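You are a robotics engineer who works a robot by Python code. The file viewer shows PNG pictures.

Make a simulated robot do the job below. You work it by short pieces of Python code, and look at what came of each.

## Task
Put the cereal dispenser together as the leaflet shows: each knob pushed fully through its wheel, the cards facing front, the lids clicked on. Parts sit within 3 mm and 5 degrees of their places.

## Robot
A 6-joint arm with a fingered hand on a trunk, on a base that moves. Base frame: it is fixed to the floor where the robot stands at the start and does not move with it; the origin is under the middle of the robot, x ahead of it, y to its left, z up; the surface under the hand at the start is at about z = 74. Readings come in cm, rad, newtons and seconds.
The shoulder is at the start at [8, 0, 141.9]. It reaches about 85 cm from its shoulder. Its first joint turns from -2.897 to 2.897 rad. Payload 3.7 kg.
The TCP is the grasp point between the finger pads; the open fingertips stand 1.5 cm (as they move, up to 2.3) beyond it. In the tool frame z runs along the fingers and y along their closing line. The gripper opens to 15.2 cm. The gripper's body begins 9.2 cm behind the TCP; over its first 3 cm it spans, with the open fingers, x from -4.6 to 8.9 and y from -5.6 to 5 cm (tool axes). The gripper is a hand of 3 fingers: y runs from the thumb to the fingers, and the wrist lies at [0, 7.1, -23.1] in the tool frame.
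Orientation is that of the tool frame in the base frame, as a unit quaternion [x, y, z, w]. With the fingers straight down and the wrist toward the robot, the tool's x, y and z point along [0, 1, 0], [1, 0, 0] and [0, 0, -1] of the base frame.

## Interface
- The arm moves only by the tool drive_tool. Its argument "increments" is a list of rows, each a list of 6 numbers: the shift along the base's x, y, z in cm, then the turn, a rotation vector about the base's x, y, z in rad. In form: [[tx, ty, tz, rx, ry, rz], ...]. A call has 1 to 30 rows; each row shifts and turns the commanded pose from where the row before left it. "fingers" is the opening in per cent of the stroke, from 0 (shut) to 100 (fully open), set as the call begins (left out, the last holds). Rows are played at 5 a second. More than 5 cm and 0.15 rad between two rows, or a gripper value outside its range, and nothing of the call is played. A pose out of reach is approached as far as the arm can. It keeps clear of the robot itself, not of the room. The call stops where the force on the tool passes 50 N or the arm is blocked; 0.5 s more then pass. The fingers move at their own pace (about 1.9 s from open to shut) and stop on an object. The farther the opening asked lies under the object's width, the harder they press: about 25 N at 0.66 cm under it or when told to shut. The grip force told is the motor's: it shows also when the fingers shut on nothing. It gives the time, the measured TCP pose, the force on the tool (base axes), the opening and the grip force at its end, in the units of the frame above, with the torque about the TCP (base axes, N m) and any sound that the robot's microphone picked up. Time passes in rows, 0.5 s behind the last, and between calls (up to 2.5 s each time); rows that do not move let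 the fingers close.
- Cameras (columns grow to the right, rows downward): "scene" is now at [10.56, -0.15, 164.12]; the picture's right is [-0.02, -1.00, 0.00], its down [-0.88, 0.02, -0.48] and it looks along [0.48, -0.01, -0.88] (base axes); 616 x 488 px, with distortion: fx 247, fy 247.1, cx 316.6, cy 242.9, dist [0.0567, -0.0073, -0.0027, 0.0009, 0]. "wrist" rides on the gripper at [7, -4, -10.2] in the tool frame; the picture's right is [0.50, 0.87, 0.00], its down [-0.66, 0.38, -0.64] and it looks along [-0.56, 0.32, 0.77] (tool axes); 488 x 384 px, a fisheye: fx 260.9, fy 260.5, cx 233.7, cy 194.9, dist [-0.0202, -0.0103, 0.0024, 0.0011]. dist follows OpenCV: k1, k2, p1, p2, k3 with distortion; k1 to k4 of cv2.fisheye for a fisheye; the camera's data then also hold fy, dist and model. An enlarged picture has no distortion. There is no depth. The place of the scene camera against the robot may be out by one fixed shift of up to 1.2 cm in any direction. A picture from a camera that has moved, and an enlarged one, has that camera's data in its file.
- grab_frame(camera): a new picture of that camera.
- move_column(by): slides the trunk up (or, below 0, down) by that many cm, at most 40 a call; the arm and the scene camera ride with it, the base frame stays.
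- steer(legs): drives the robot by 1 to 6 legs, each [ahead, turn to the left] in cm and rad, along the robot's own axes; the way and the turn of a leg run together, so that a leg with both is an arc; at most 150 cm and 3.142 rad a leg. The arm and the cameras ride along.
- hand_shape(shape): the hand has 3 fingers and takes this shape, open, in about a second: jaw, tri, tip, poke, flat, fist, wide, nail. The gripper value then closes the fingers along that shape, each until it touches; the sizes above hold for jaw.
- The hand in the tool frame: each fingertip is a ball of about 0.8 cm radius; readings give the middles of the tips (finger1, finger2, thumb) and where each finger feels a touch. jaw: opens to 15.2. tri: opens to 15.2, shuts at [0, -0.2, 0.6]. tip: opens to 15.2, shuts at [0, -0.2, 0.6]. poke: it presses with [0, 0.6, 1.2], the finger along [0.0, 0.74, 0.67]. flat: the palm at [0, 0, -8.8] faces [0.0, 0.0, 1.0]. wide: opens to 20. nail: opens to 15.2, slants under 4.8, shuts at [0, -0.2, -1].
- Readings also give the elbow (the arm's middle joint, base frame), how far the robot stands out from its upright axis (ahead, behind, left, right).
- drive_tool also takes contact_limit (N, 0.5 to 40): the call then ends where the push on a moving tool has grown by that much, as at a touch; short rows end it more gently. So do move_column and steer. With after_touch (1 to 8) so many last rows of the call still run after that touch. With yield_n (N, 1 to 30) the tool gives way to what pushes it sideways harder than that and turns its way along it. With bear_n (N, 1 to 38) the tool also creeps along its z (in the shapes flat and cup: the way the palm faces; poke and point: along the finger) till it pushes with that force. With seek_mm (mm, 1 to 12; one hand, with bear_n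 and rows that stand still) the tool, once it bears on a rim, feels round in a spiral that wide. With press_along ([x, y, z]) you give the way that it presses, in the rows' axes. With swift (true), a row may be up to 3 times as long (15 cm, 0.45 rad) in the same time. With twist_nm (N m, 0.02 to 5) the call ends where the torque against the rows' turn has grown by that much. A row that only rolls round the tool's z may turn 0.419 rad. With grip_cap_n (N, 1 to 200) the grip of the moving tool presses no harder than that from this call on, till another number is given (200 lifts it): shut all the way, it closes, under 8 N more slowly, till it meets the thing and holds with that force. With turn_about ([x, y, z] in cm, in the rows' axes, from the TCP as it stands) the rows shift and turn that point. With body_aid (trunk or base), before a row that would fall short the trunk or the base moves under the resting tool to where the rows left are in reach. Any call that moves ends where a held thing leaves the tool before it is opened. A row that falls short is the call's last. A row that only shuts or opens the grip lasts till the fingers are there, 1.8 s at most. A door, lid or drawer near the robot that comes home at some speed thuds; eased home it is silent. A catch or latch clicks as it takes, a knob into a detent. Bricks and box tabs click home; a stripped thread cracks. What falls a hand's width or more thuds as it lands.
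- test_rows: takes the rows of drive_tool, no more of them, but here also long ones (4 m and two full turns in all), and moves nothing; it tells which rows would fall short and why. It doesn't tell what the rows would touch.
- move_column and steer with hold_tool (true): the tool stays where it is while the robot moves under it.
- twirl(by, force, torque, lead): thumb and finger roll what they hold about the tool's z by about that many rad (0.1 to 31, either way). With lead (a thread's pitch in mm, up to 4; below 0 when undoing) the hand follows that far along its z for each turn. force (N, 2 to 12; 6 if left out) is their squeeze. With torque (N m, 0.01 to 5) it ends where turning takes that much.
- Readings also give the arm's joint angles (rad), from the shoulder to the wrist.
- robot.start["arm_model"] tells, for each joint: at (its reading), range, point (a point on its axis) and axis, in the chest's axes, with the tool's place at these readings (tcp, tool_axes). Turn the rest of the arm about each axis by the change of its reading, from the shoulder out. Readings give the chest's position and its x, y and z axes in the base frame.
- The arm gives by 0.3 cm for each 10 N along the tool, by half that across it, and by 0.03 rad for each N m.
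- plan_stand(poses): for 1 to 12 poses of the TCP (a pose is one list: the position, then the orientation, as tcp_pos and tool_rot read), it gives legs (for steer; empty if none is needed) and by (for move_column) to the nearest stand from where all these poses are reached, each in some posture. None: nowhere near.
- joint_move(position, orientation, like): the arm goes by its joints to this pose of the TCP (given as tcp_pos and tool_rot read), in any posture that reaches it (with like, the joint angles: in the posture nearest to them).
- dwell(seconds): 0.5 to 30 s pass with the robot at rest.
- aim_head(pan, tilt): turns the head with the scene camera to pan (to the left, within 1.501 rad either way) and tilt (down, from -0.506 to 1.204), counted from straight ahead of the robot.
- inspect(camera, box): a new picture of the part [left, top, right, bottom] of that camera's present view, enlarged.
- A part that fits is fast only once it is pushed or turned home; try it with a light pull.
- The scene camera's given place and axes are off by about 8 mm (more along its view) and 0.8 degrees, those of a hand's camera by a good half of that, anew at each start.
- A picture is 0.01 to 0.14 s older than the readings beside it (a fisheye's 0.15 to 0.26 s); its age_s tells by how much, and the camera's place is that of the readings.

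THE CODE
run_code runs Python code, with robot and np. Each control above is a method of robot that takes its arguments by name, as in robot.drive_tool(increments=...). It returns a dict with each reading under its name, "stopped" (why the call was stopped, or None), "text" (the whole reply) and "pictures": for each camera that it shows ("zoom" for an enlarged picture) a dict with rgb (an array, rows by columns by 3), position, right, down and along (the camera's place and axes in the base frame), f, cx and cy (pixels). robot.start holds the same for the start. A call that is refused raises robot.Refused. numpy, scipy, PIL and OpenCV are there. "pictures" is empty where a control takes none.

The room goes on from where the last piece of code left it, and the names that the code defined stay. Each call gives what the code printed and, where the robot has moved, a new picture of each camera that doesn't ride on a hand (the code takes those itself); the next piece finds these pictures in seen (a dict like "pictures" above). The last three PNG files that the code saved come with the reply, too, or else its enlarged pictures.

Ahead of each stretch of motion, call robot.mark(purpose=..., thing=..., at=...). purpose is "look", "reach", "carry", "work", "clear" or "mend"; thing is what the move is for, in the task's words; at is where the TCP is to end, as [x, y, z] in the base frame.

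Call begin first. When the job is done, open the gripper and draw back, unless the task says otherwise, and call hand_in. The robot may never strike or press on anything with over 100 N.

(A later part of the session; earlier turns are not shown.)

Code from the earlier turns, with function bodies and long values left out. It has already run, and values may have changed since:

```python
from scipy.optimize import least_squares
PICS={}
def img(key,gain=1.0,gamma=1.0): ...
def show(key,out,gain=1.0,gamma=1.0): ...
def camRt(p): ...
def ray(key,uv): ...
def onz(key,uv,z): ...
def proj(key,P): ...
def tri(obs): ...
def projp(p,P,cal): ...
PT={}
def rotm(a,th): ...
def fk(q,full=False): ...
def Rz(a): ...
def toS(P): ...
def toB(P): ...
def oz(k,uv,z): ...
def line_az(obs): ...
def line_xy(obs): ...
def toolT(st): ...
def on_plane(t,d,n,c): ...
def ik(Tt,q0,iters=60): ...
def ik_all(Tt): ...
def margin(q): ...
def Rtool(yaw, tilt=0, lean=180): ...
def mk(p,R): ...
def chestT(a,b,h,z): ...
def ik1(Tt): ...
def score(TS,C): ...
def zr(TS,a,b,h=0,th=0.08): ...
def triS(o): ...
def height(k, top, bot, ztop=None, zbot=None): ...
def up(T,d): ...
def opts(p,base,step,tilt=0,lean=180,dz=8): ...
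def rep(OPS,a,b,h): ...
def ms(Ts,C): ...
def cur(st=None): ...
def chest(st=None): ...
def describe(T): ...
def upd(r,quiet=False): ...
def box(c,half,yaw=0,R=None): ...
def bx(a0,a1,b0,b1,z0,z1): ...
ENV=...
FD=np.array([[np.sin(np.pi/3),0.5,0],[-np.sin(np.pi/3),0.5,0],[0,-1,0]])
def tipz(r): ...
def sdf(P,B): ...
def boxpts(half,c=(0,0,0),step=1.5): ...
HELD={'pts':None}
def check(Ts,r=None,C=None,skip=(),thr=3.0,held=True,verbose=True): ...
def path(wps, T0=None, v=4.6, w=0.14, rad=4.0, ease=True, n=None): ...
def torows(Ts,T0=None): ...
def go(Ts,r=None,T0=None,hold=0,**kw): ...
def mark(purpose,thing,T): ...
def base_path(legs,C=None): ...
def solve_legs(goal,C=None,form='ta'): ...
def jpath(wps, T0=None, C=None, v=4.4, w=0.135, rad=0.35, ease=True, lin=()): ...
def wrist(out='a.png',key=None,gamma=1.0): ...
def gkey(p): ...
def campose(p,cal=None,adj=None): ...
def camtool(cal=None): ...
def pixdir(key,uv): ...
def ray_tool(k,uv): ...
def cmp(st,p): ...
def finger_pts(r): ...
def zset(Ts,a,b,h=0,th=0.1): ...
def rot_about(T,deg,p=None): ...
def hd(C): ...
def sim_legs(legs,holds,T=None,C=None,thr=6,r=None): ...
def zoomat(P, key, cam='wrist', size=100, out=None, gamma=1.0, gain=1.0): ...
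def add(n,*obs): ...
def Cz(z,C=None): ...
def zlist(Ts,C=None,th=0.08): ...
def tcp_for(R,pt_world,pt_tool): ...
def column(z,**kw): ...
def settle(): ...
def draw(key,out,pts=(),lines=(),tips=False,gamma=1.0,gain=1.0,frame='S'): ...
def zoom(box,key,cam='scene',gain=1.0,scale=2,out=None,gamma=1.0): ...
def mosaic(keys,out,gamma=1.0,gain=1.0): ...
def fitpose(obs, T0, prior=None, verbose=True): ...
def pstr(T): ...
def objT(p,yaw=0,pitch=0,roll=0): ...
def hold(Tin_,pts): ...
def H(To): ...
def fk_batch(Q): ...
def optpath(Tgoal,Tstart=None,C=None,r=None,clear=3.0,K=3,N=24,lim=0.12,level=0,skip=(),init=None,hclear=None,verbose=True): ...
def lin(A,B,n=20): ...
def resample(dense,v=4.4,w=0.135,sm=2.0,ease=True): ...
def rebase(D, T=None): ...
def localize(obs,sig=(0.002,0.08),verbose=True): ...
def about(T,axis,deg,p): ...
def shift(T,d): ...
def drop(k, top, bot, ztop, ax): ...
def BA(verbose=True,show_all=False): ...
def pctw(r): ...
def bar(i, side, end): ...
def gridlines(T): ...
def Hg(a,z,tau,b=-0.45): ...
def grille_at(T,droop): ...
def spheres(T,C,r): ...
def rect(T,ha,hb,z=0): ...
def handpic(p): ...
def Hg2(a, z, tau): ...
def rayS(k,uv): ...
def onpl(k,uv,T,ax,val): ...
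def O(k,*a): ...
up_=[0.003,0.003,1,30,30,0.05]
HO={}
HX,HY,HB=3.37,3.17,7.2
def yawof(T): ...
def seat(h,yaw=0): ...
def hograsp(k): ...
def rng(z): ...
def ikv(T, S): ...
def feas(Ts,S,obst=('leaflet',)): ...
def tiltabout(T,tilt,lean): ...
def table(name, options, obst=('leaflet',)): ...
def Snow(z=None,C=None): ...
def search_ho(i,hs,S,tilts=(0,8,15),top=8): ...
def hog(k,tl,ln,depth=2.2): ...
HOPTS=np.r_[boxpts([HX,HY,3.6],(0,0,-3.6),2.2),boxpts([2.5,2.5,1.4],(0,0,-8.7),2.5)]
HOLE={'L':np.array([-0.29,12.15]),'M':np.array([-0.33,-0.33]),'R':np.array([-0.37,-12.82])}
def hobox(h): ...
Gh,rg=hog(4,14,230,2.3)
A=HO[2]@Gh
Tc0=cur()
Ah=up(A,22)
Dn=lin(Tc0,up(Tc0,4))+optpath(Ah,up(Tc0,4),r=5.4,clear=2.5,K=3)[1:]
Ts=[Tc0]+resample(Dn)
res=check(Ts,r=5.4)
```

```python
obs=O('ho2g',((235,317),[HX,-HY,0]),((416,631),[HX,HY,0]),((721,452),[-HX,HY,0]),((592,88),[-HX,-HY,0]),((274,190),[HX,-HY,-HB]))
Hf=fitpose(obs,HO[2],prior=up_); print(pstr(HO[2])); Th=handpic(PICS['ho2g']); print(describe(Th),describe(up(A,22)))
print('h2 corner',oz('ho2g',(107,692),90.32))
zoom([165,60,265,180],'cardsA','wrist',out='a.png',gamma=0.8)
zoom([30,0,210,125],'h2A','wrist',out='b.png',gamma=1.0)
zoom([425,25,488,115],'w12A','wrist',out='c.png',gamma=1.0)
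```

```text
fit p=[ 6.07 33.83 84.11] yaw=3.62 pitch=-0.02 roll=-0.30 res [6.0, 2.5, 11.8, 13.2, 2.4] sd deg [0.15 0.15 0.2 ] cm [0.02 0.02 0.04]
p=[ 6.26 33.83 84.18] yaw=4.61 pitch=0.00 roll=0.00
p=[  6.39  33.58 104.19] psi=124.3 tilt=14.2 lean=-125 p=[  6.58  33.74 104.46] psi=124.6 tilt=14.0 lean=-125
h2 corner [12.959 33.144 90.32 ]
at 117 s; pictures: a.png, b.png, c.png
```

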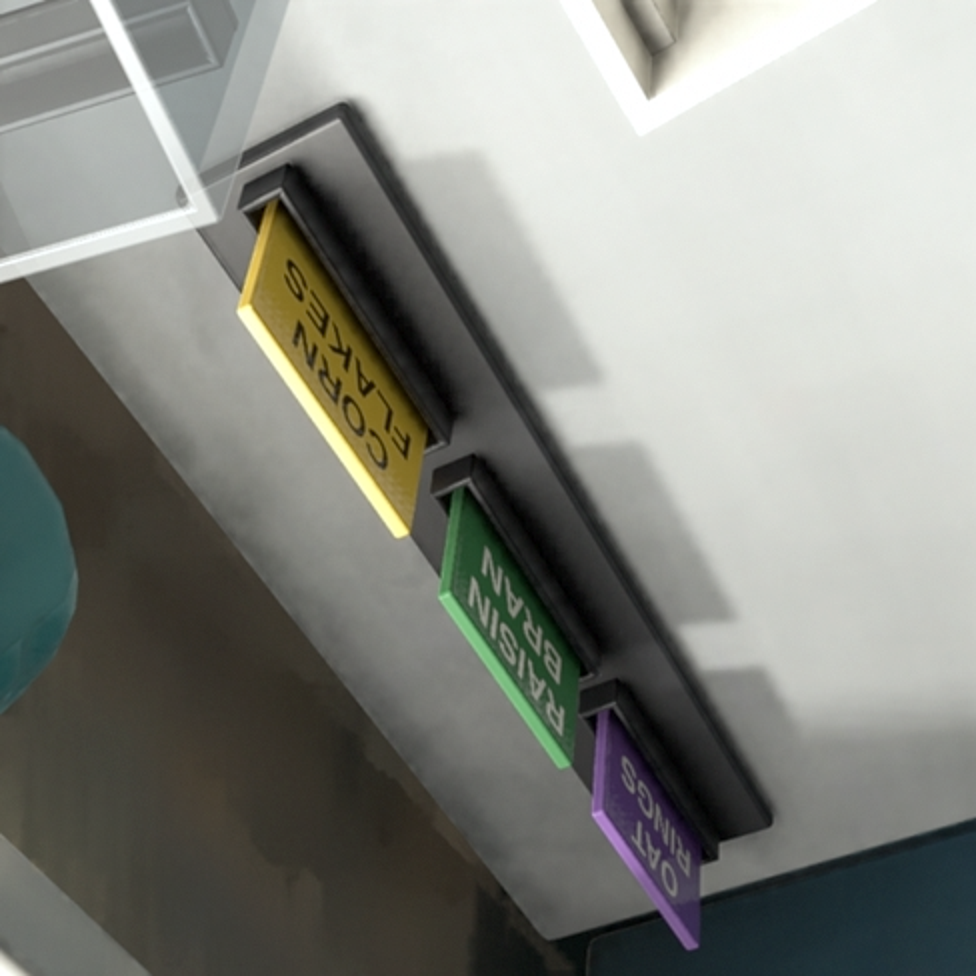

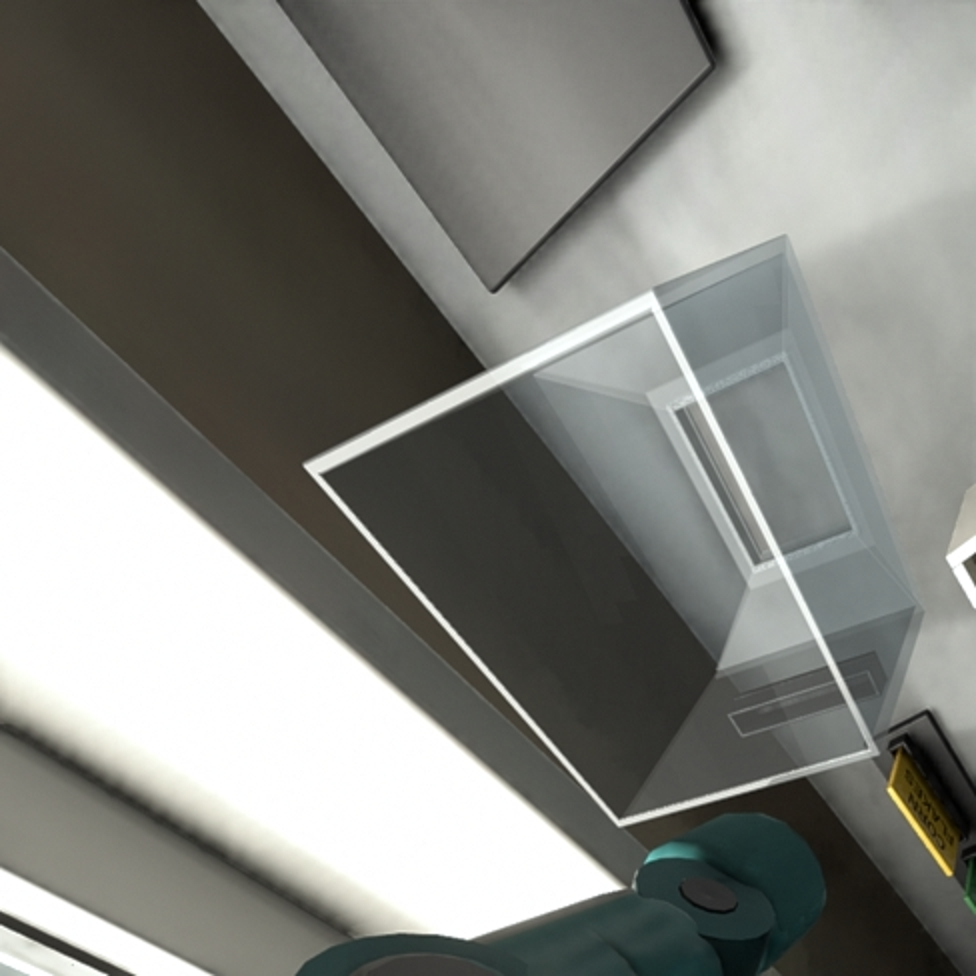

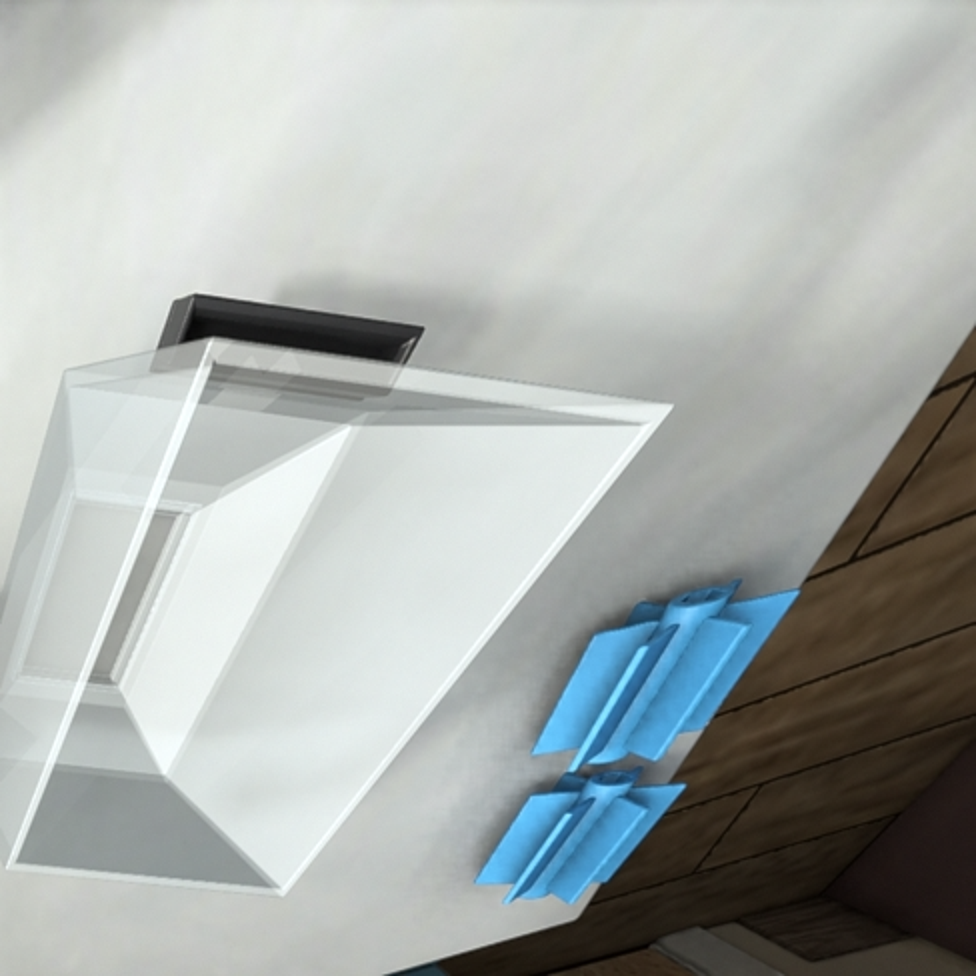

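```python
r=upd(robot.move_column(by=-21.7))
r=settle()
print(describe(cur()))
p=wrist('a.png')
zoom([110,60,390,340],'ho2h','wrist',out='b.png',gamma=1.3)
```

```text
t=120.2 p=[ 6.55 33.58 82.46] psi=124.3 tilt=14.1 lean=-125 F=[ 0.5  0.1 -0.8] M=[ 0.02 -0.02 -0.02] w=9.18 g=0.1 stop=None
   q [-0.998, 0.913, 0.0, 0.803, -0.572, -1.412, -1.653] base [-58.   16.  123.2] -32.7 tips [[4.73, 2.7, 0.67], [-4.71, 2.72, 0.61], [-0.01, -5.32, 0.59]] ['stops so far: 1']
p=[ 6.51 33.53 82.4 ] psi=124.3 tilt=14.1 lean=-125
at 121 s; pictures: scene, a.png, b.png
```

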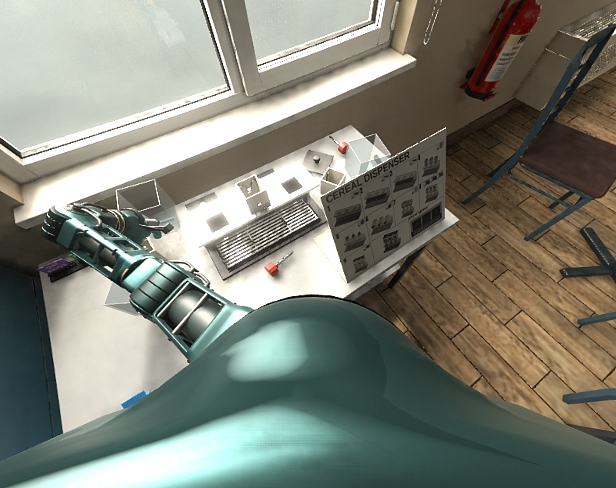

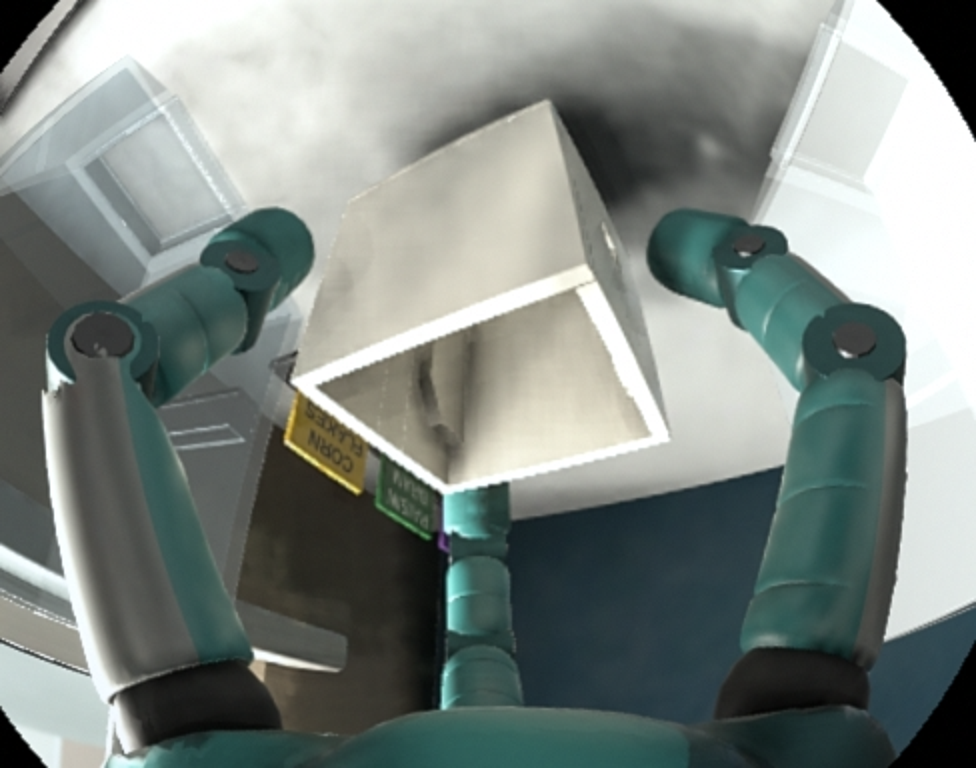

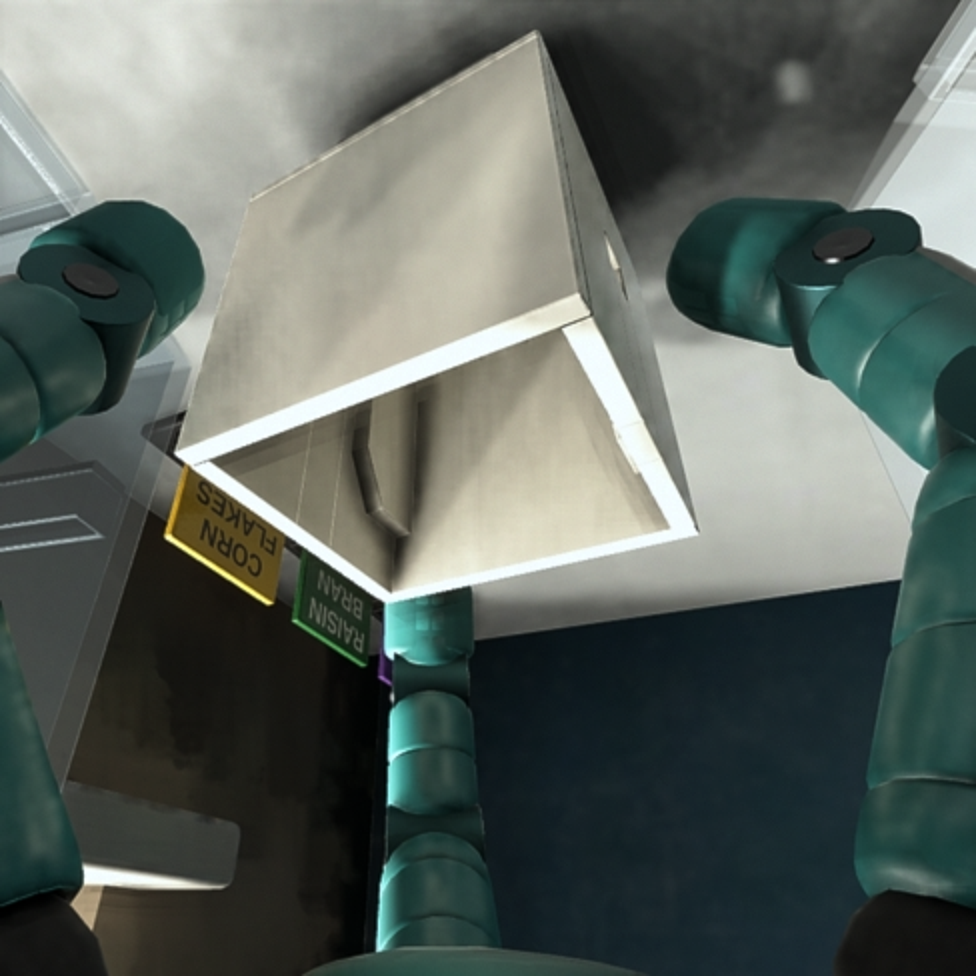

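```python
obs=O('ho2h',((175,453),[HX,-HY,0]),((388,603),[HX,HY,0]),((697,533),[-HX,HY,0]),((579,293),[-HX,-HY,0]),((537,30),[-HX,-HY,-HB]),((249,197),[HX,-HY,-HB]))
Hf=fitpose(obs,HO[2]); Th=handpic(PICS['ho2h'])
def centre3(Gh,hx,hy,rho=0.62):
    def f(x):
        P=np.array([(Gh@[*(d*x[2]+[0,0,0.6]),1])[:2]+x[:2] for d in FD])
        return np.maximum(np.abs(P[:,0])-hx,np.abs(P[:,1])-hy)-rho
    s=least_squares(f,[0,0,(min(hx,hy)+rho)/0.866]); return shift(Gh,[s.x[0],s.x[1],0]),s.x[2]
rel=np.linalg.inv(Hf)@Th; G2,rc=centre3(rel,HX,HY); print(rel[:3,3],G2[:3,3],rc)
A=Hf@G2
r=go([A]*3,T0=Th,r=rc-0.45)
zoom([110,60,390,340],'ho2i','wrist',out='b.png',gamma=1.3)
```

```text
fit p=[ 6.12 33.61 84.19] yaw=4.59 pitch=-0.37 roll=0.14 res [0.9, 1.7, 0.5, 0.4, 2.1, 2.9] sd deg [0.23 0.23 0.24] cm [0.02 0.03 0.03]
[ 0.317 -0.171 -1.669] [ 0.325 -0.067 -1.669] 4.45678360999396
t=121.7 p=[ 6.5  33.77 82.37] psi=124.3 tilt=14.0 lean=-125 F=[-1.1  0.3  0.1] M=[-0.03  0.02 -0.02] w=7.22 g=11.8 stop=None
   q [-1.0, 0.918, 0.0, 0.785, -0.574, -1.405, -1.646] base [-57.9  16.  123.2] -32.7 tips [[3.77, 2.2, 0.68], [-3.86, 2.18, 0.56], [0.03, -4.37, 0.66]] ['mean force: [-0.49, -0.29, -0.12]', 'touch: [[3.27, 1.92, 0.73], [-3.64, 1.69, 0.45], [-0.28, -3.97, 0.65]]', "joints allow a turn about the tool's z of: [0.349, -1.222]", 'stops so far: 1']
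at 122 s; pictures: scene, b.png
```

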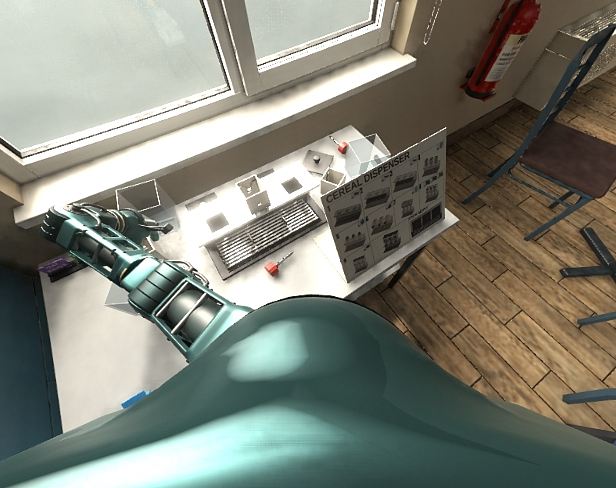

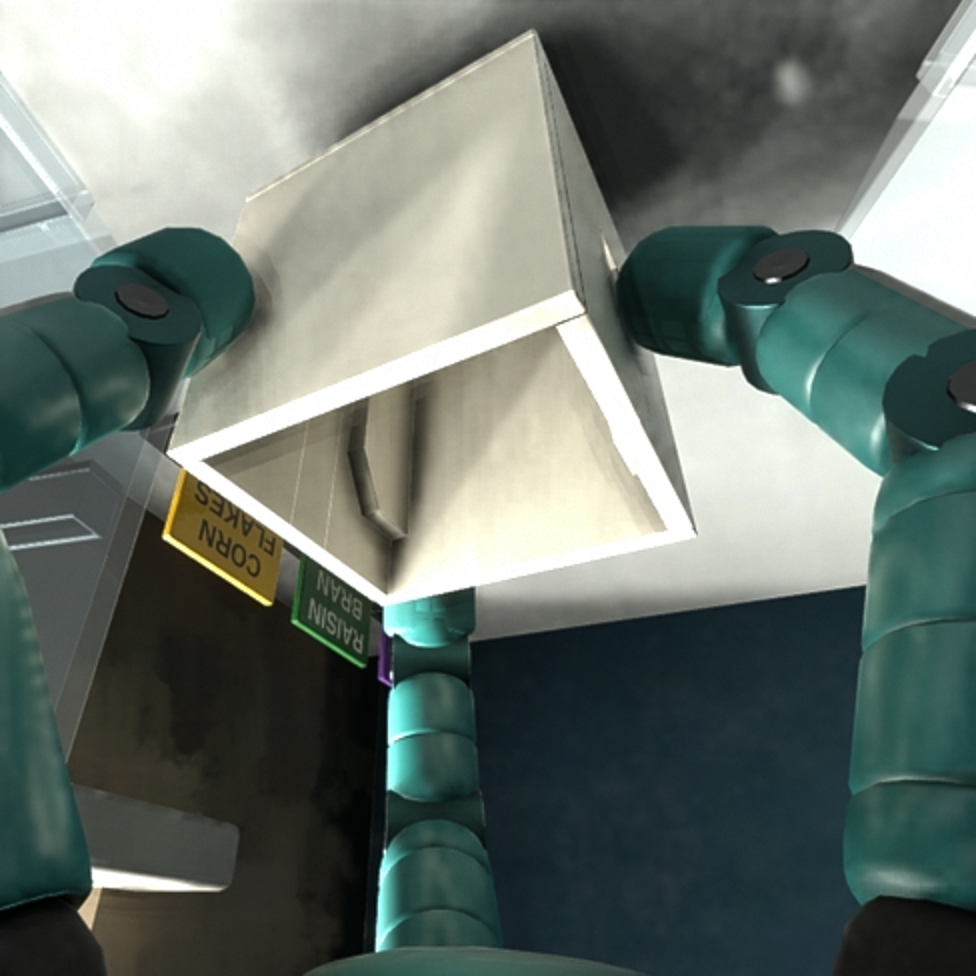

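```python
obs=O('ho2i',((167,454),[HX,-HY,0]),((384,605),[HX,HY,0]),((695,534),[-HX,HY,0]),((572,289),[-HX,-HY,0]),((533,30),[-HX,-HY,-HB]),((246,198),[HX,-HY,-HB]))
Hf=fitpose(obs,HO[2]); Th=handpic(PICS['ho2i'])
hold(np.linalg.inv(Th)@Hf,HOPTS); del ENV['ho2']
B=H(seat('L'))
check([up(cur(),d) for d in(0,3,6,9)],r=4.4,C=[Cz(123.2+d) for d in (0,3,6,9)])
Dn=optpath(up(B,4.0),up(cur(),9),Cz(132.2),r=4.4,clear=2.0,level=3,K=4)
Tc=resample(Dn,v=3.5); res=check(Tc,r=4.4,C=Cz(132.2))
if res[0]>0.1 and res[1]<0.4:
    mark('carry','housing',B)
    r=upd(robot.move_column(by=9))
    Dn=optpath(up(B,4.0),r=4.4,clear=2.0,level=3,K=4)
    Tc=resample(Dn,v=3.5); res=check(Tc,r=4.4)
    r=go(Tc,hold=2)
    p=wrist('a.png')
    zoom([110,30,390,310],'ho2p','wrist',out='b.png')
```

```text
fit p=[ 6.18 33.58 84.11] yaw=4.87 pitch=-0.35 roll=0.61 res [0.9, 1.7, 0.6, 0.4, 2.5, 2.4] sd deg [0.23 0.23 0.24] cm [0.02 0.03 0.03]
n=4 min margin 0.23 at 1 q=[-1.003  0.917  0.     0.792 -0.575 -1.41  -1.648] maxjump 0.00 end q=[-1.003  0.917  0.     0.792 -0.575 -1.41  -1.648] clear: {'table*': (-0.11, 'held', 0), 'h1': (1.18, 'fing0', 0), 'h2': (1.41, 'fing2', 1), 'h2*': (2.66, 'held', 0)}
n=9 min margin 0.23 at 6 q=[-0.683  0.639  0.     1.614 -0.49  -1.773 -2.12 ] maxjump 0.16 end q=[-0.625  0.587  0.     1.67  -0.466 -1.759 -2.155] clear: {'h2': (2.64, 'fing2', 0), 'h2*': (2.64, 'held', 0), 'top*': (1.1, 'held', 8), 'back*': (2.06, 'held', 8)}
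t=123.3 p=[ 6.55 33.79 91.16] psi=124.3 tilt=14.0 lean=-125 F=[ 0.1  0.  -1.4] M=[0.   0.02 0.03] w=7.17 g=12.3 stop=None
   q [-1.0, 0.916, 0.0, 0.787, -0.572, -1.403, -1.644] base [-58.   16.  132.4] -32.7 tips [[3.66, 2.19, 0.62], [-3.86, 2.18, 0.56], [0.03, -4.37, 0.66]] ['touch: [[3.34, 1.99, 0.69], [-3.57, 1.67, 0.42], [-0.26, -3.96, 0.69]]', 'stops so far: 1']
n=9 min margin 0.22 at 5 q=[-0.744  0.652  0.     1.602 -0.498 -1.783 -2.098] maxjump 0.17 end q=[-0.623  0.585  0.     1.665 -0.465 -1.752 -2.153] clear: {'h2': (2.59, 'fing2', 0), 'h2*': (2.69, 'held', 0), 'top*': (1.1, 'held', 8), 'back*': (2.06, 'held', 8)}
t=126.0 p=[ 0.05 11.87 96.74] psi=119.7 tilt=13.5 lean=-130 F=[-0.4  0.5 -0.8] M=[0. 0. 0.] w=7.15 g=12.2 stop=None
   q [-0.621, 0.586, 0.0, 1.667, -0.461, -1.752, -2.162] base [-58.   16.  132.4] -32.7 tips [[3.72, 2.06, 0.6], [-3.86, 2.18, 0.56], [0.03, -4.37, 0.66]] ['mean force: [-0.25, -0.21, -1.48]', 'touch: [[3.18, 1.76, 0.72], [-3.53, 1.71, 0.5], [-0.34, -3.91, 0.72]]', "joints allow a turn about the tool's z of: [0.524, -0.873]", 'stops so far: 1']
at 126 s; pictures: scene, a.png, b.png
```

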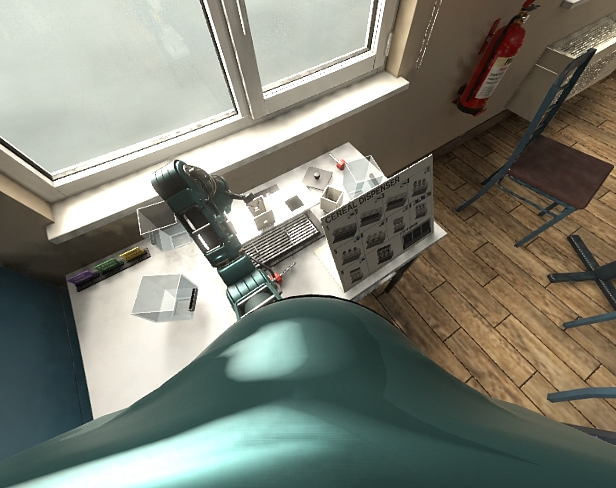

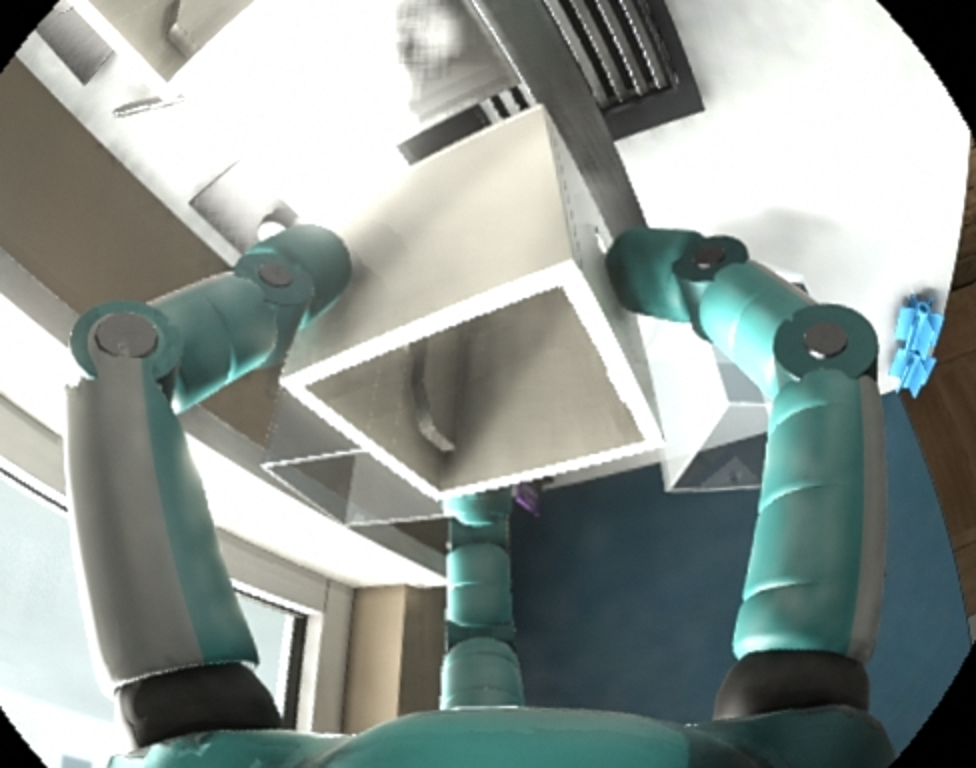

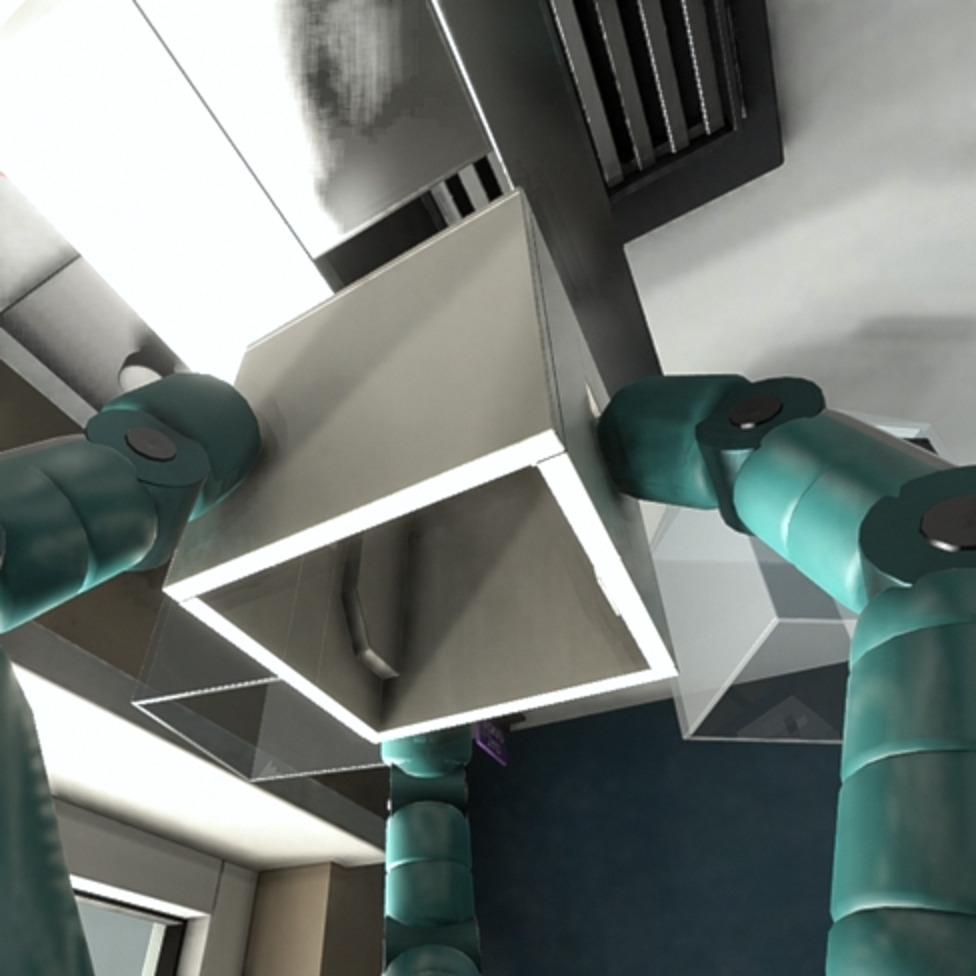

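```python
obs=O('ho2p',((163,590),[HX,-HY,0]),((376,743),[HX,HY,0]),((677,674),[-HX,HY,0]),((553,429),[-HX,-HY,0]),((520,187),[-HX,-HY,-HB]),((247,347),[HX,-HY,-HB]))
Hf=fitpose(obs,cur()@HELD['T']); Th=handpic(PICS['ho2p']); print(describe(Th),pstr(Th@HELD['T']))
c1,c2=oz('ho2p',(314,260),87.11),oz('ho2p',(493,151),87.11); print(c1,c2)
ctr=(c1+c2)[:2]/2+[0,2.64]; print('hole centre',ctr)
if np.linalg.norm(ctr-HOLE['L'])<0.35:
    hold(np.linalg.inv(Th)@Hf,HOPTS)
    B=H(objT([*ctr,94.31],-0.2))
    Ts=path([up(B,2.8),up(B,0.6)],T0=Th,v=1.2,rad=0.5,ease=False)+[up(B,0.3),B,up(B,-0.2)]
    r=go(Ts,T0=Th,contact_limit=5,hold=1)
    print(describe(B))
    zoom([110,30,390,310],'ho2q','wrist',out='b.png')
```

```text
fit p=[-0.16 11.84 98.5 ] yaw=0.23 pitch=-0.26 roll=1.29 res [0.8, 1.8, 1.0, 0.3, 1.1, 1.1] sd deg [0.24 0.24 0.24] cm [0.02 0.03 0.03]
p=[-0.01 11.82 96.7 ] psi=119.7 tilt=13.6 lean=-130 p=[-0.29 11.9  98.44] yaw=0.24 pitch=-0.07 roll=-0.01
[ 2.394  9.402 87.11 ] [-2.847  9.432 87.11 ]
hole centre [-0.226 12.057]
t=128.8 p=[-0.13 12.11 92.41] psi=119.3 tilt=12.6 lean=-134 F=[ 1.  -2.   1.9] M=[-0.03 -0.09  0.03] w=7.16 g=12.0 stop=None
   q [-0.639, 0.529, 0.0, 1.599, -0.485, -1.646, -2.096] base [-57.9  16.  132.3] -32.7 tips [[3.72, 2.06, 0.6], [-3.86, 2.18, 0.56], [0.03, -4.37, 0.66]] ['touch: [[3.19, 1.76, 0.74], [-3.54, 1.75, 0.54], [-0.28, -3.92, 0.74]]', "joints allow a turn about the tool's z of: [0.698, -0.873]", 'stops so far: 1']
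p=[-0.09 12.   92.51] psi=119.4 tilt=12.4 lean=-133
at 129 s; pictures: scene, b.png
```

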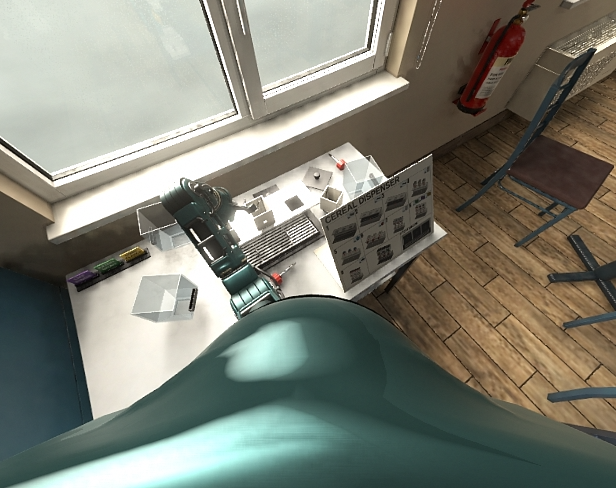

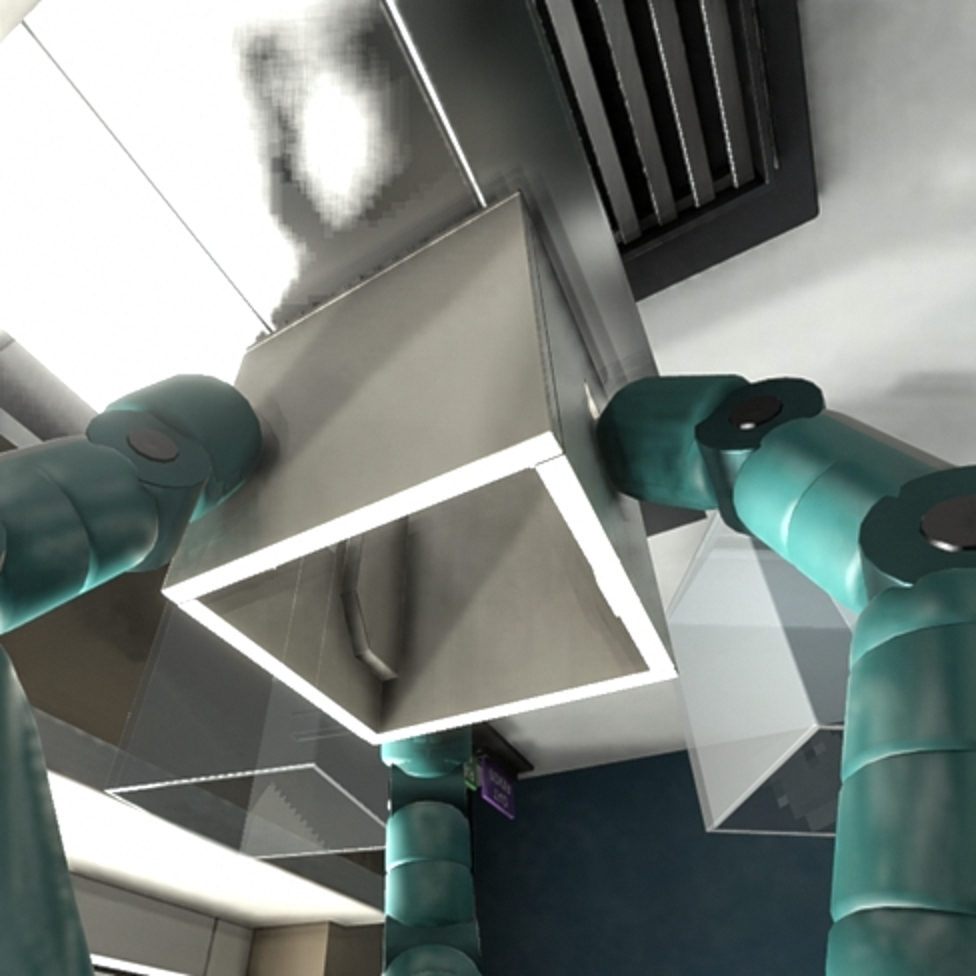

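```python
HELD['pts']=None; HOLE['L']=np.array([-0.27,12.05]); ENV['HL']=hobox('L')
SS=np.array([[-58,b,h,z] for b in (0,3,6) for h in (-30,-10) for z in range(112,148,2)],float)
search_ho(3,'R',SS,top=10)
for k,tl,ln in((3,0,0),(3,8,210),(3,12,200)):
    Gh,rg=hog(k,tl,ln,2.3); A=HO[3]@Gh
    for dz in (10,14,18): check([up(A,dz)],r=5.4)
```

```text
(np.float64(0.2), 'R', 3, 0, 0, 0, [-58.0, 0.0, -10.0, 140.0], 'z 136.0-140.0', [-0.53, -0.86, -2.26], [-0.7, -1.66, -1.73])
(np.float64(0.17), 'R', 3, 8, 240, 0, [-58.0, 0.0, -10.0, 138.0], 'z 132.0-140.0', [-0.32, -0.95, -2.42], [-0.57, -1.7, -1.8])
(np.float64(0.14), 'R', 7, 0, 0, 0, [-58.0, 0.0, -30.0, 132.0], 'z 132.0-132.0', [0.7, -1.55, 1.5], [0.47, -1.57, 2.5])
(np.float64(0.14), 'R', 7, 8, 60, 0, [-58.0, 0.0, -10.0, 134.0], 'z 128.0-136.0', [0.58, -1.48, 1.46], [0.34, -1.58, 2.44])
(np.float64(0.12), 'R', 6, 0, 0, 0, [-58.0, 6.0, -30.0, 132.0], 'z 132.0-134.0', [0.68, -1.25, 1.81], [0.21, -1.45, 2.86])
(np.float64(0.12), 'R', 7, 15, 30, 0, [-58.0, 0.0, -30.0, 132.0], 'z 126.0-134.0', [0.44, -1.52, 1.63], [0.27, -1.66, 2.53])
(np.float64(0.11), 'R', 3, 15, 240, 0, [-58.0, 0.0, -30.0, 138.0], 'z 132.0-138.0', [-0.2, -0.96, -2.44], [-0.46, -1.69, -1.76])
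(np.float64(0.11), 'R', 6, 8, 60, 0, [-58.0, 3.0, -10.0, 136.0], 'z 134.0-136.0', [0.57, -1.14, 1.8], [0.06, -1.37, 2.85])
(np.float64(0.08), 'R', 2, 15, 150, 0, [-58.0, 6.0, -30.0, 140.0], 'z 138.0-142.0', [-0.67, -0.88, -1.63], [-0.75, -1.77, -1.21])
(np.float64(0.08), 'R', 6, 15, 30, 0, [-58.0, 6.0, -30.0, 132.0], 'z 130.0-134.0', [0.38, -1.23, 1.96], [-0.0, -1.54, 2.86])
n=1 min margin 0.31 at 0 q=[ 0.055  0.894  0.     0.881 -0.301 -1.142 -2.674] maxjump 0.00 end q=[ 0.055  0.894  0.     0.881 -0.301 -1.142 -2.674] clear: {}
n=1 min margin 0.29 at 0 q=[ 0.055  0.919  0.     0.983 -0.287 -1.262 -2.713] maxjump 0.00 end q=[ 0.055  0.919  0.     0.983 -0.287 -1.262 -2.713] clear: {}
n=1 min margin 0.26 at 0 q=[ 0.055  0.96   0.     1.05  -0.279 -1.367 -2.744] maxjump 0.00 end q=[ 0.055  0.96   0.     1.05  -0.279 -1.367 -2.744] clear: {}
n=1 min margin 0.28 at 0 q=[ 0.114  0.915  0.     0.848 -0.139 -1.139 -2.708] maxjump 0.00 end q=[ 0.114  0.915  0.     0.848 -0.139 -1.139 -2.708] clear: {}
n=1 min margin 0.28 at 0 q=[ 0.114  0.938  0.     0.952 -0.132 -1.265 -2.727] maxjump 0.00 end q=[ 0.114  0.938  0.     0.952 -0.132 -1.265 -2.727] clear: {}
n=1 min margin 0.26 at 0 q=[ 0.114  0.979  0.     1.02  -0.129 -1.372 -2.741] maxjump 0.00 end q=[ 0.114  0.979  0.     1.02  -0.129 -1.372 -2.741] clear: {}
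n=1 min margin 0.28 at 0 q=[ 0.145  0.885  0.     0.9   -0.057 -1.135 -2.722] maxjump 0.00 end q=[ 0.145  0.885  0.     0.9   -0.057 -1.135 -2.722] clear: {}
n=1 min margin 0.27 at 0 q=[ 0.145  0.911  0.     0.999 -0.054 -1.26  -2.73 ] maxjump 0.00 end q=[ 0.145  0.911  0.     0.999 -0.054 -1.26  -2.73 ] clear: {}
n=1 min margin 0.27 at 0 q=[ 0.145  0.953  0.     1.066 -0.053 -1.368 -2.736] maxjump 0.00 end q=[ 0.145  0.953  0.     1.066 -0.053 -1.368 -2.736] clear: {}
at 129 s; pictures: none, as the robot has not moved
```

```python
print([toS(PT['h3'+c]).round(2).tolist() for c in 'ab'],ENV['h3'][0],yawof(ENV['h3'][2]),[toS(PT['top_'+c]).round(2).tolist() for c in ('FR','BR')],ENV['top'],ENV['back'])
for k in range(12):
    Gh,rg=hog(k,0,0,2.0); A=HO[3]@Gh
    m,j,c=check([up(A,9),up(A,6),up(A,3),up(A,1.5),A],r=rg+0.75,C=chestT(-58,2,-20,136),verbose=False); print(k,round(yawof(HO[3])+30*k),round(rg,2),round(m,2),{k[0]:v[:2] for k,v in c.items()})
```

```text
[[2.45, -36.78, 90.32], [-7.74, -34.29, 90.31]] [ -3.75 -40.8   82.2 ] -103.7 [[-4.96, -20.48, 87.11], [7.49, -20.54, 87.11]] (array([ 1.415, -0.5  , 86.705]), array([ 6.335, 20.   ,  0.405]), array([[1., 0., 0.],
       [0., 1., 0.],
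       [0., 0., 1.]])) (array([ 5.375, -0.5  , 80.15 ]), array([ 2.375, 20.   ,  6.15 ]), array([[1., 0., 0.],
       [0., 1., 0.],
       [0., 0., 1.]]))
0 29 4.49 -0.63 {'top': (-0.78, 'fing0'), 'ho3': (0.55, 'fing1'), 'h3': (2.89, 'fing2')}
1 59 4.72 -0.37 {'h3': (0.0, 'fing2'), 'top': (0.99, 'fing0'), 'ho3': (0.61, 'fing2')}
2 89 4.49 0.09 {'h3': (0.28, 'fing2'), 'ho3': (0.55, 'fing0'), 'top': (2.9, 'fing1'), 'back': (3.0, 'fing1')}
3 119 4.72 0.38 {'top': (-0.45, 'fing1'), 'back': (1.79, 'fing1'), 'leaflet': (1.42, 'forearm'), 'ho3': (0.61, 'fing0'), 'h3': (1.27, 'cam')}
4 149 4.49 -0.1 {'top': (-0.78, 'fing1'), 'leaflet': (1.19, 'forearm'), 'ho3': (0.55, 'fing1'), 'h3': (1.23, 'cam')}
5 179 4.72 0.27 {'h3': (0.0, 'fing0'), 'top': (0.99, 'fing1'), 'ho3': (0.61, 'fing0'), 'leaflet': (1.53, 'forearm')}
6 209 4.49 0.11 {'h3': (0.28, 'fing0'), 'ho3': (0.55, 'fing1'), 'top': (2.9, 'fing2'), 'back': (3.0, 'fing2'), 'leaflet': (2.58, 'forearm')}
7 239 4.72 -0.22 {'top': (-0.45, 'fing2'), 'back': (1.79, 'fing2'), 'ho3': (0.61, 'fing1'), 'h3': (2.7, 'fing0')}
8 269 4.49 -0.6 {'top': (-0.78, 'fing2'), 'ho3': (0.55, 'fing0'), 'h3': (2.89, 'fing1')}
9 299 4.72 -0.87 {'h3': (0.0, 'fing1'), 'top': (0.99, 'fing2'), 'ho3': (0.61, 'fing1')}
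10 329 4.49 -0.87 {'h3': (0.28, 'fing1'), 'ho3': (0.55, 'fing2'), 'top': (2.9, 'fing0'), 'back': (3.0, 'fing0')}
11 359 4.72 -0.76 {'top': (-0.45, 'fing0'), 'back': (1.79, 'fing0'), 'ho3': (0.61, 'fing2'), 'h3': (2.7, 'fing1')}
at 129 s; pictures: none, as the robot has not moved
```

```python
c=(toS(PT['h3a'])+toS(PT['h3b']))/2+5.225*np.array([np.cos(np.radians(-103.7)),np.sin(np.radians(-103.7)),0]); ENV['h3']=box([c[0],c[1],82.2],[5.25,5.25,8.12],-103.7); print(c)
SS=np.array([[-58,b,h,z] for b in (-3,0,3,6) for h in (-40,-20,0) for z in range(116,148,2)],float)
out=[]
for k in (2,3,6):
    for tl in (5,10,15,20):
        for ln in range(0,360,30):
            Gh,rg=hog(k,tl,ln,2.2); Gh,rc=centre3(Gh,HX,HY); A=HO[3]@Gh; B=seat('R')@Gh
            S,N=[],[]; cl=9
            for dz in (0,1.5,3,4.5,6,8):
                S,_=spheres(up(A,dz),None,rc+0.85); cl=min(cl,*[(sdf(S[:,:3],ENV[n])-S[:,3]).min() for n in('top','h3','back','leaflet')])
            if cl<0.5: continue
            ma,qa=feas([A,up(A,6)],SS); mb,qb=feas([up(B,4),B],SS); m=np.minimum(ma,mb); m[np.abs(qa[:,6]-qb[:,6])>2.6]=-9
            if m.max()>0.08:
                out.append((round(min(m.max(),cl/5),2),k,tl,ln,round(cl,2),[(b,round(m[SS[:,1]==b].max(),2),SS[SS[:,1]==b][m[SS[:,1]==b].argmax()][2:].tolist()) for b in (-3,0,3,6)]))
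for o in sorted(out,reverse=True)[:10]: print(str(o).replace('np.float64',''))
```

```text
[ -3.885 -40.614  90.315]
((0.16), 6, 20, 30, (1.62), [(-3, (0.05), [0.0, 134.0]), (0, (0.1), [0.0, 134.0]), (3, (0.14), [0.0, 132.0]), (6, (0.16), [-20.0, 132.0])])
((0.16), 6, 15, 60, (1.23), [(-3, (0.05), [0.0, 138.0]), (0, (0.11), [0.0, 138.0]), (3, (0.16), [0.0, 138.0]), (6, (0.11), [0.0, 136.0])])
((0.16), 6, 15, 30, (1.35), [(-3, (0.05), [0.0, 134.0]), (0, (0.11), [0.0, 134.0]), (3, (0.14), [0.0, 132.0]), (6, (0.16), [-20.0, 132.0])])
((0.15), 6, 10, 30, (1.05), [(-3, (0.05), [0.0, 140.0]), (0, (0.11), [0.0, 136.0]), (3, (0.14), [0.0, 132.0]), (6, (0.15), [-20.0, 132.0])])
((0.14), 6, 10, 60, (1.03), [(-3, (0.05), [0.0, 138.0]), (0, (0.12), [0.0, 138.0]), (3, (0.14), [0.0, 136.0]), (6, (0.13), [-40.0, 136.0])])
((0.13), 6, 20, 60, (1.4), [(-3, (0.04), [0.0, 138.0]), (0, (0.08), [0.0, 140.0]), (3, (0.12), [0.0, 140.0]), (6, (0.13), [-20.0, 138.0])])
((0.12), 6, 10, 0, (0.8), [(-3, (0.04), [0.0, 136.0]), (0, (0.08), [0.0, 132.0]), (3, (0.1), [0.0, 128.0]), (6, (0.12), [-20.0, 128.0])])
((0.11), 6, 20, 0, (1.46), [(-3, (0.03), [0.0, 132.0]), (0, (0.07), [0.0, 128.0]), (3, (0.11), [0.0, 124.0]), (6, (0.06), [-40.0, 122.0])])
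((0.11), 6, 5, 60, (0.57), [(-3, (0.06), [0.0, 140.0]), (0, (0.11), [0.0, 136.0]), (3, (0.12), [0.0, 134.0]), (6, (0.12), [-40.0, 134.0])])
((0.11), 6, 5, 30, (0.57), [(-3, (0.06), [0.0, 140.0]), (0, (0.1), [0.0, 136.0]), (3, (0.12), [0.0, 132.0]), (6, (0.12), [-20.0, 132.0])])
at 129 s; pictures: none, as the robot has not moved
```

```python
out=[]; nz=16
for k in (1,2,3,4):
    for tl in (0,5,10,15,20):
        for ln in (range(0,360,20) if tl else [0]):
            Gh,rg=hog(k,tl,ln,2.0); Gh,rc=centre3(Gh,HX,HY); A=HO[3]@Gh; B=seat('R')@Gh
            cl=9
            for dz in (0,1.5,3,4.5,6,8):
                S,_=spheres(up(A,dz),None,rc+0.85); cl=min(cl,*[(sdf(S[:,:3],ENV[n])-S[:,3]).min() for n in('top','h3','back','leaflet')])
            if cl<0.5: continue
            ma,qa=feas([A],SS); mb,qb=feas([up(B,4),B],SS); ma=ma.reshape(-1,nz); mb=mb.reshape(-1,nz); m=np.minimum(ma.max(1),mb.max(1)); St=SS[::nz]
            if m.max()>0.08:
                row=[]
                for b in (-3,0,3,6):
                    j=np.where(St[:,1]==b)[0]; j=j[m[j].argmax()]; row.append((b,round(m[j],2),int(St[j,2]),116+2*int(ma[j].argmax()),116+2*int(mb[j].argmax())))
                out.append((round(min(m.max(),cl/4),2),k,tl,ln,round(cl,2),row))
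for o in sorted(out,reverse=True)[:12]: print(str(o).replace('np.float64',''))
```

```text
((0.14), 2, 10, 100, (0.65), [(-3, (0.1), 0, 140, 144), (0, (0.09), 0, 138, 142), (3, (0.14), 0, 138, 142), (6, (0.13), 0, 136, 140)])
((0.11), 2, 15, 100, (0.89), [(-3, (0.08), 0, 142, 144), (0, (0.09), 0, 140, 142), (3, (0.11), -20, 140, 142), (6, (0.11), 0, 138, 140)])
((0.11), 2, 5, 80, (0.5), [(-3, (0.05), 0, 138, 142), (0, (0.1), 0, 136, 142), (3, (0.09), 0, 134, 140), (6, (0.11), 0, 132, 140)])
((0.1), 2, 15, 80, (1.07), [(-3, (0.01), 0, 140, 140), (0, (0.05), 0, 138, 140), (3, (0.07), 0, 138, 140), (6, (0.1), 0, 136, 138)])
((0.1), 2, 10, 80, (0.87), [(-3, (0.06), 0, 138, 142), (0, (0.05), 0, 138, 142), (3, (0.1), 0, 136, 140), (6, (0.1), 0, 134, 138)])
((0.1), 2, 5, 60, (0.57), [(-3, (0.06), 0, 136, 142), (0, (0.05), 0, 136, 140), (3, (0.1), 0, 134, 140), (6, (0.1), 0, 132, 138)])
((0.09), 2, 20, 100, (0.92), [(-3, (0.06), 0, 144, 144), (0, (0.08), 0, 142, 142), (3, (0.09), -20, 142, 142), (6, (0.08), 0, 140, 140)])
at 129 s; pictures: none, as the robot has not moved
```

```python
def wgrasp(psi,phi,zt=2.05):
    # wheel frame: x axis, gripped vane along +z ; phi = tilt in the vane's plane (top leans to -x when positive)
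    odd=[d for d in (180,60,-60) if (psi+d)%180==90][0]; n=np.radians(psi+odd)
    G=mk([0,-0.28*np.sin(n),zt+0.6],Rtool(psi))
    return about(G,np.array([0,1.,0]),-phi,np.array([0,0,zt]))
def handclear(T,r,names):
    S,_=spheres(T,None,r); return min((sdf(S[:,:3],ENV[n])-S[:,3]).min() for n in names)
SS=np.array([[-58,b,h,z] for b in (-3,0,3,6) for h in (-30,-15,0) for z in range(104,148,2)],float); nz=22
for yw in (0,-20,20):
  out=[]; W3=objT([13,-21,76.25],yw)
  for psi in range(30,390,60):
    for phi in (-10,0,10,20):
      for rl in (30,-30):
        Gw=wgrasp(psi,phi); A=W3@objT([0,0,0],0,0,rl)@Gw
        cl=min(handclear(up(A,d),1.8,('top','back','l2','l3')) for d in (0,2,4,7))
        if cl<0.0: continue
        for h in 'R':
            B=objT([*HOLE[h],92.1],0)@Gw
            ma,qa=feas([A],SS,('leaflet','top')); mb,qb=feas([up(B,4),B],SS); ma=ma.reshape(-1,nz); mb=mb.reshape(-1,nz); m=np.minimum(ma.max(1),mb.max(1)); St=SS[::nz]
            if m.max()>0.05:
                row=[]
                for b in (-3,0,3,6):
                    j=np.where(St[:,1]==b)[0]; j=j[m[j].argmax()]; row.append((b,round(m[j],2),int(St[j,2]),104+2*int(ma[j].argmax()),104+2*int(mb[j].argmax())))
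                out.append((round(m.max(),2),psi,phi,rl,round(cl,2),row))
  print('yaw',yw)
  for o in sorted(out,reverse=True)[:5]: print(str(o).replace('np.float64',''))
```

```text
yaw 0
yaw -20
yaw 20
at 129 s; pictures: none, as the robot has not moved
```

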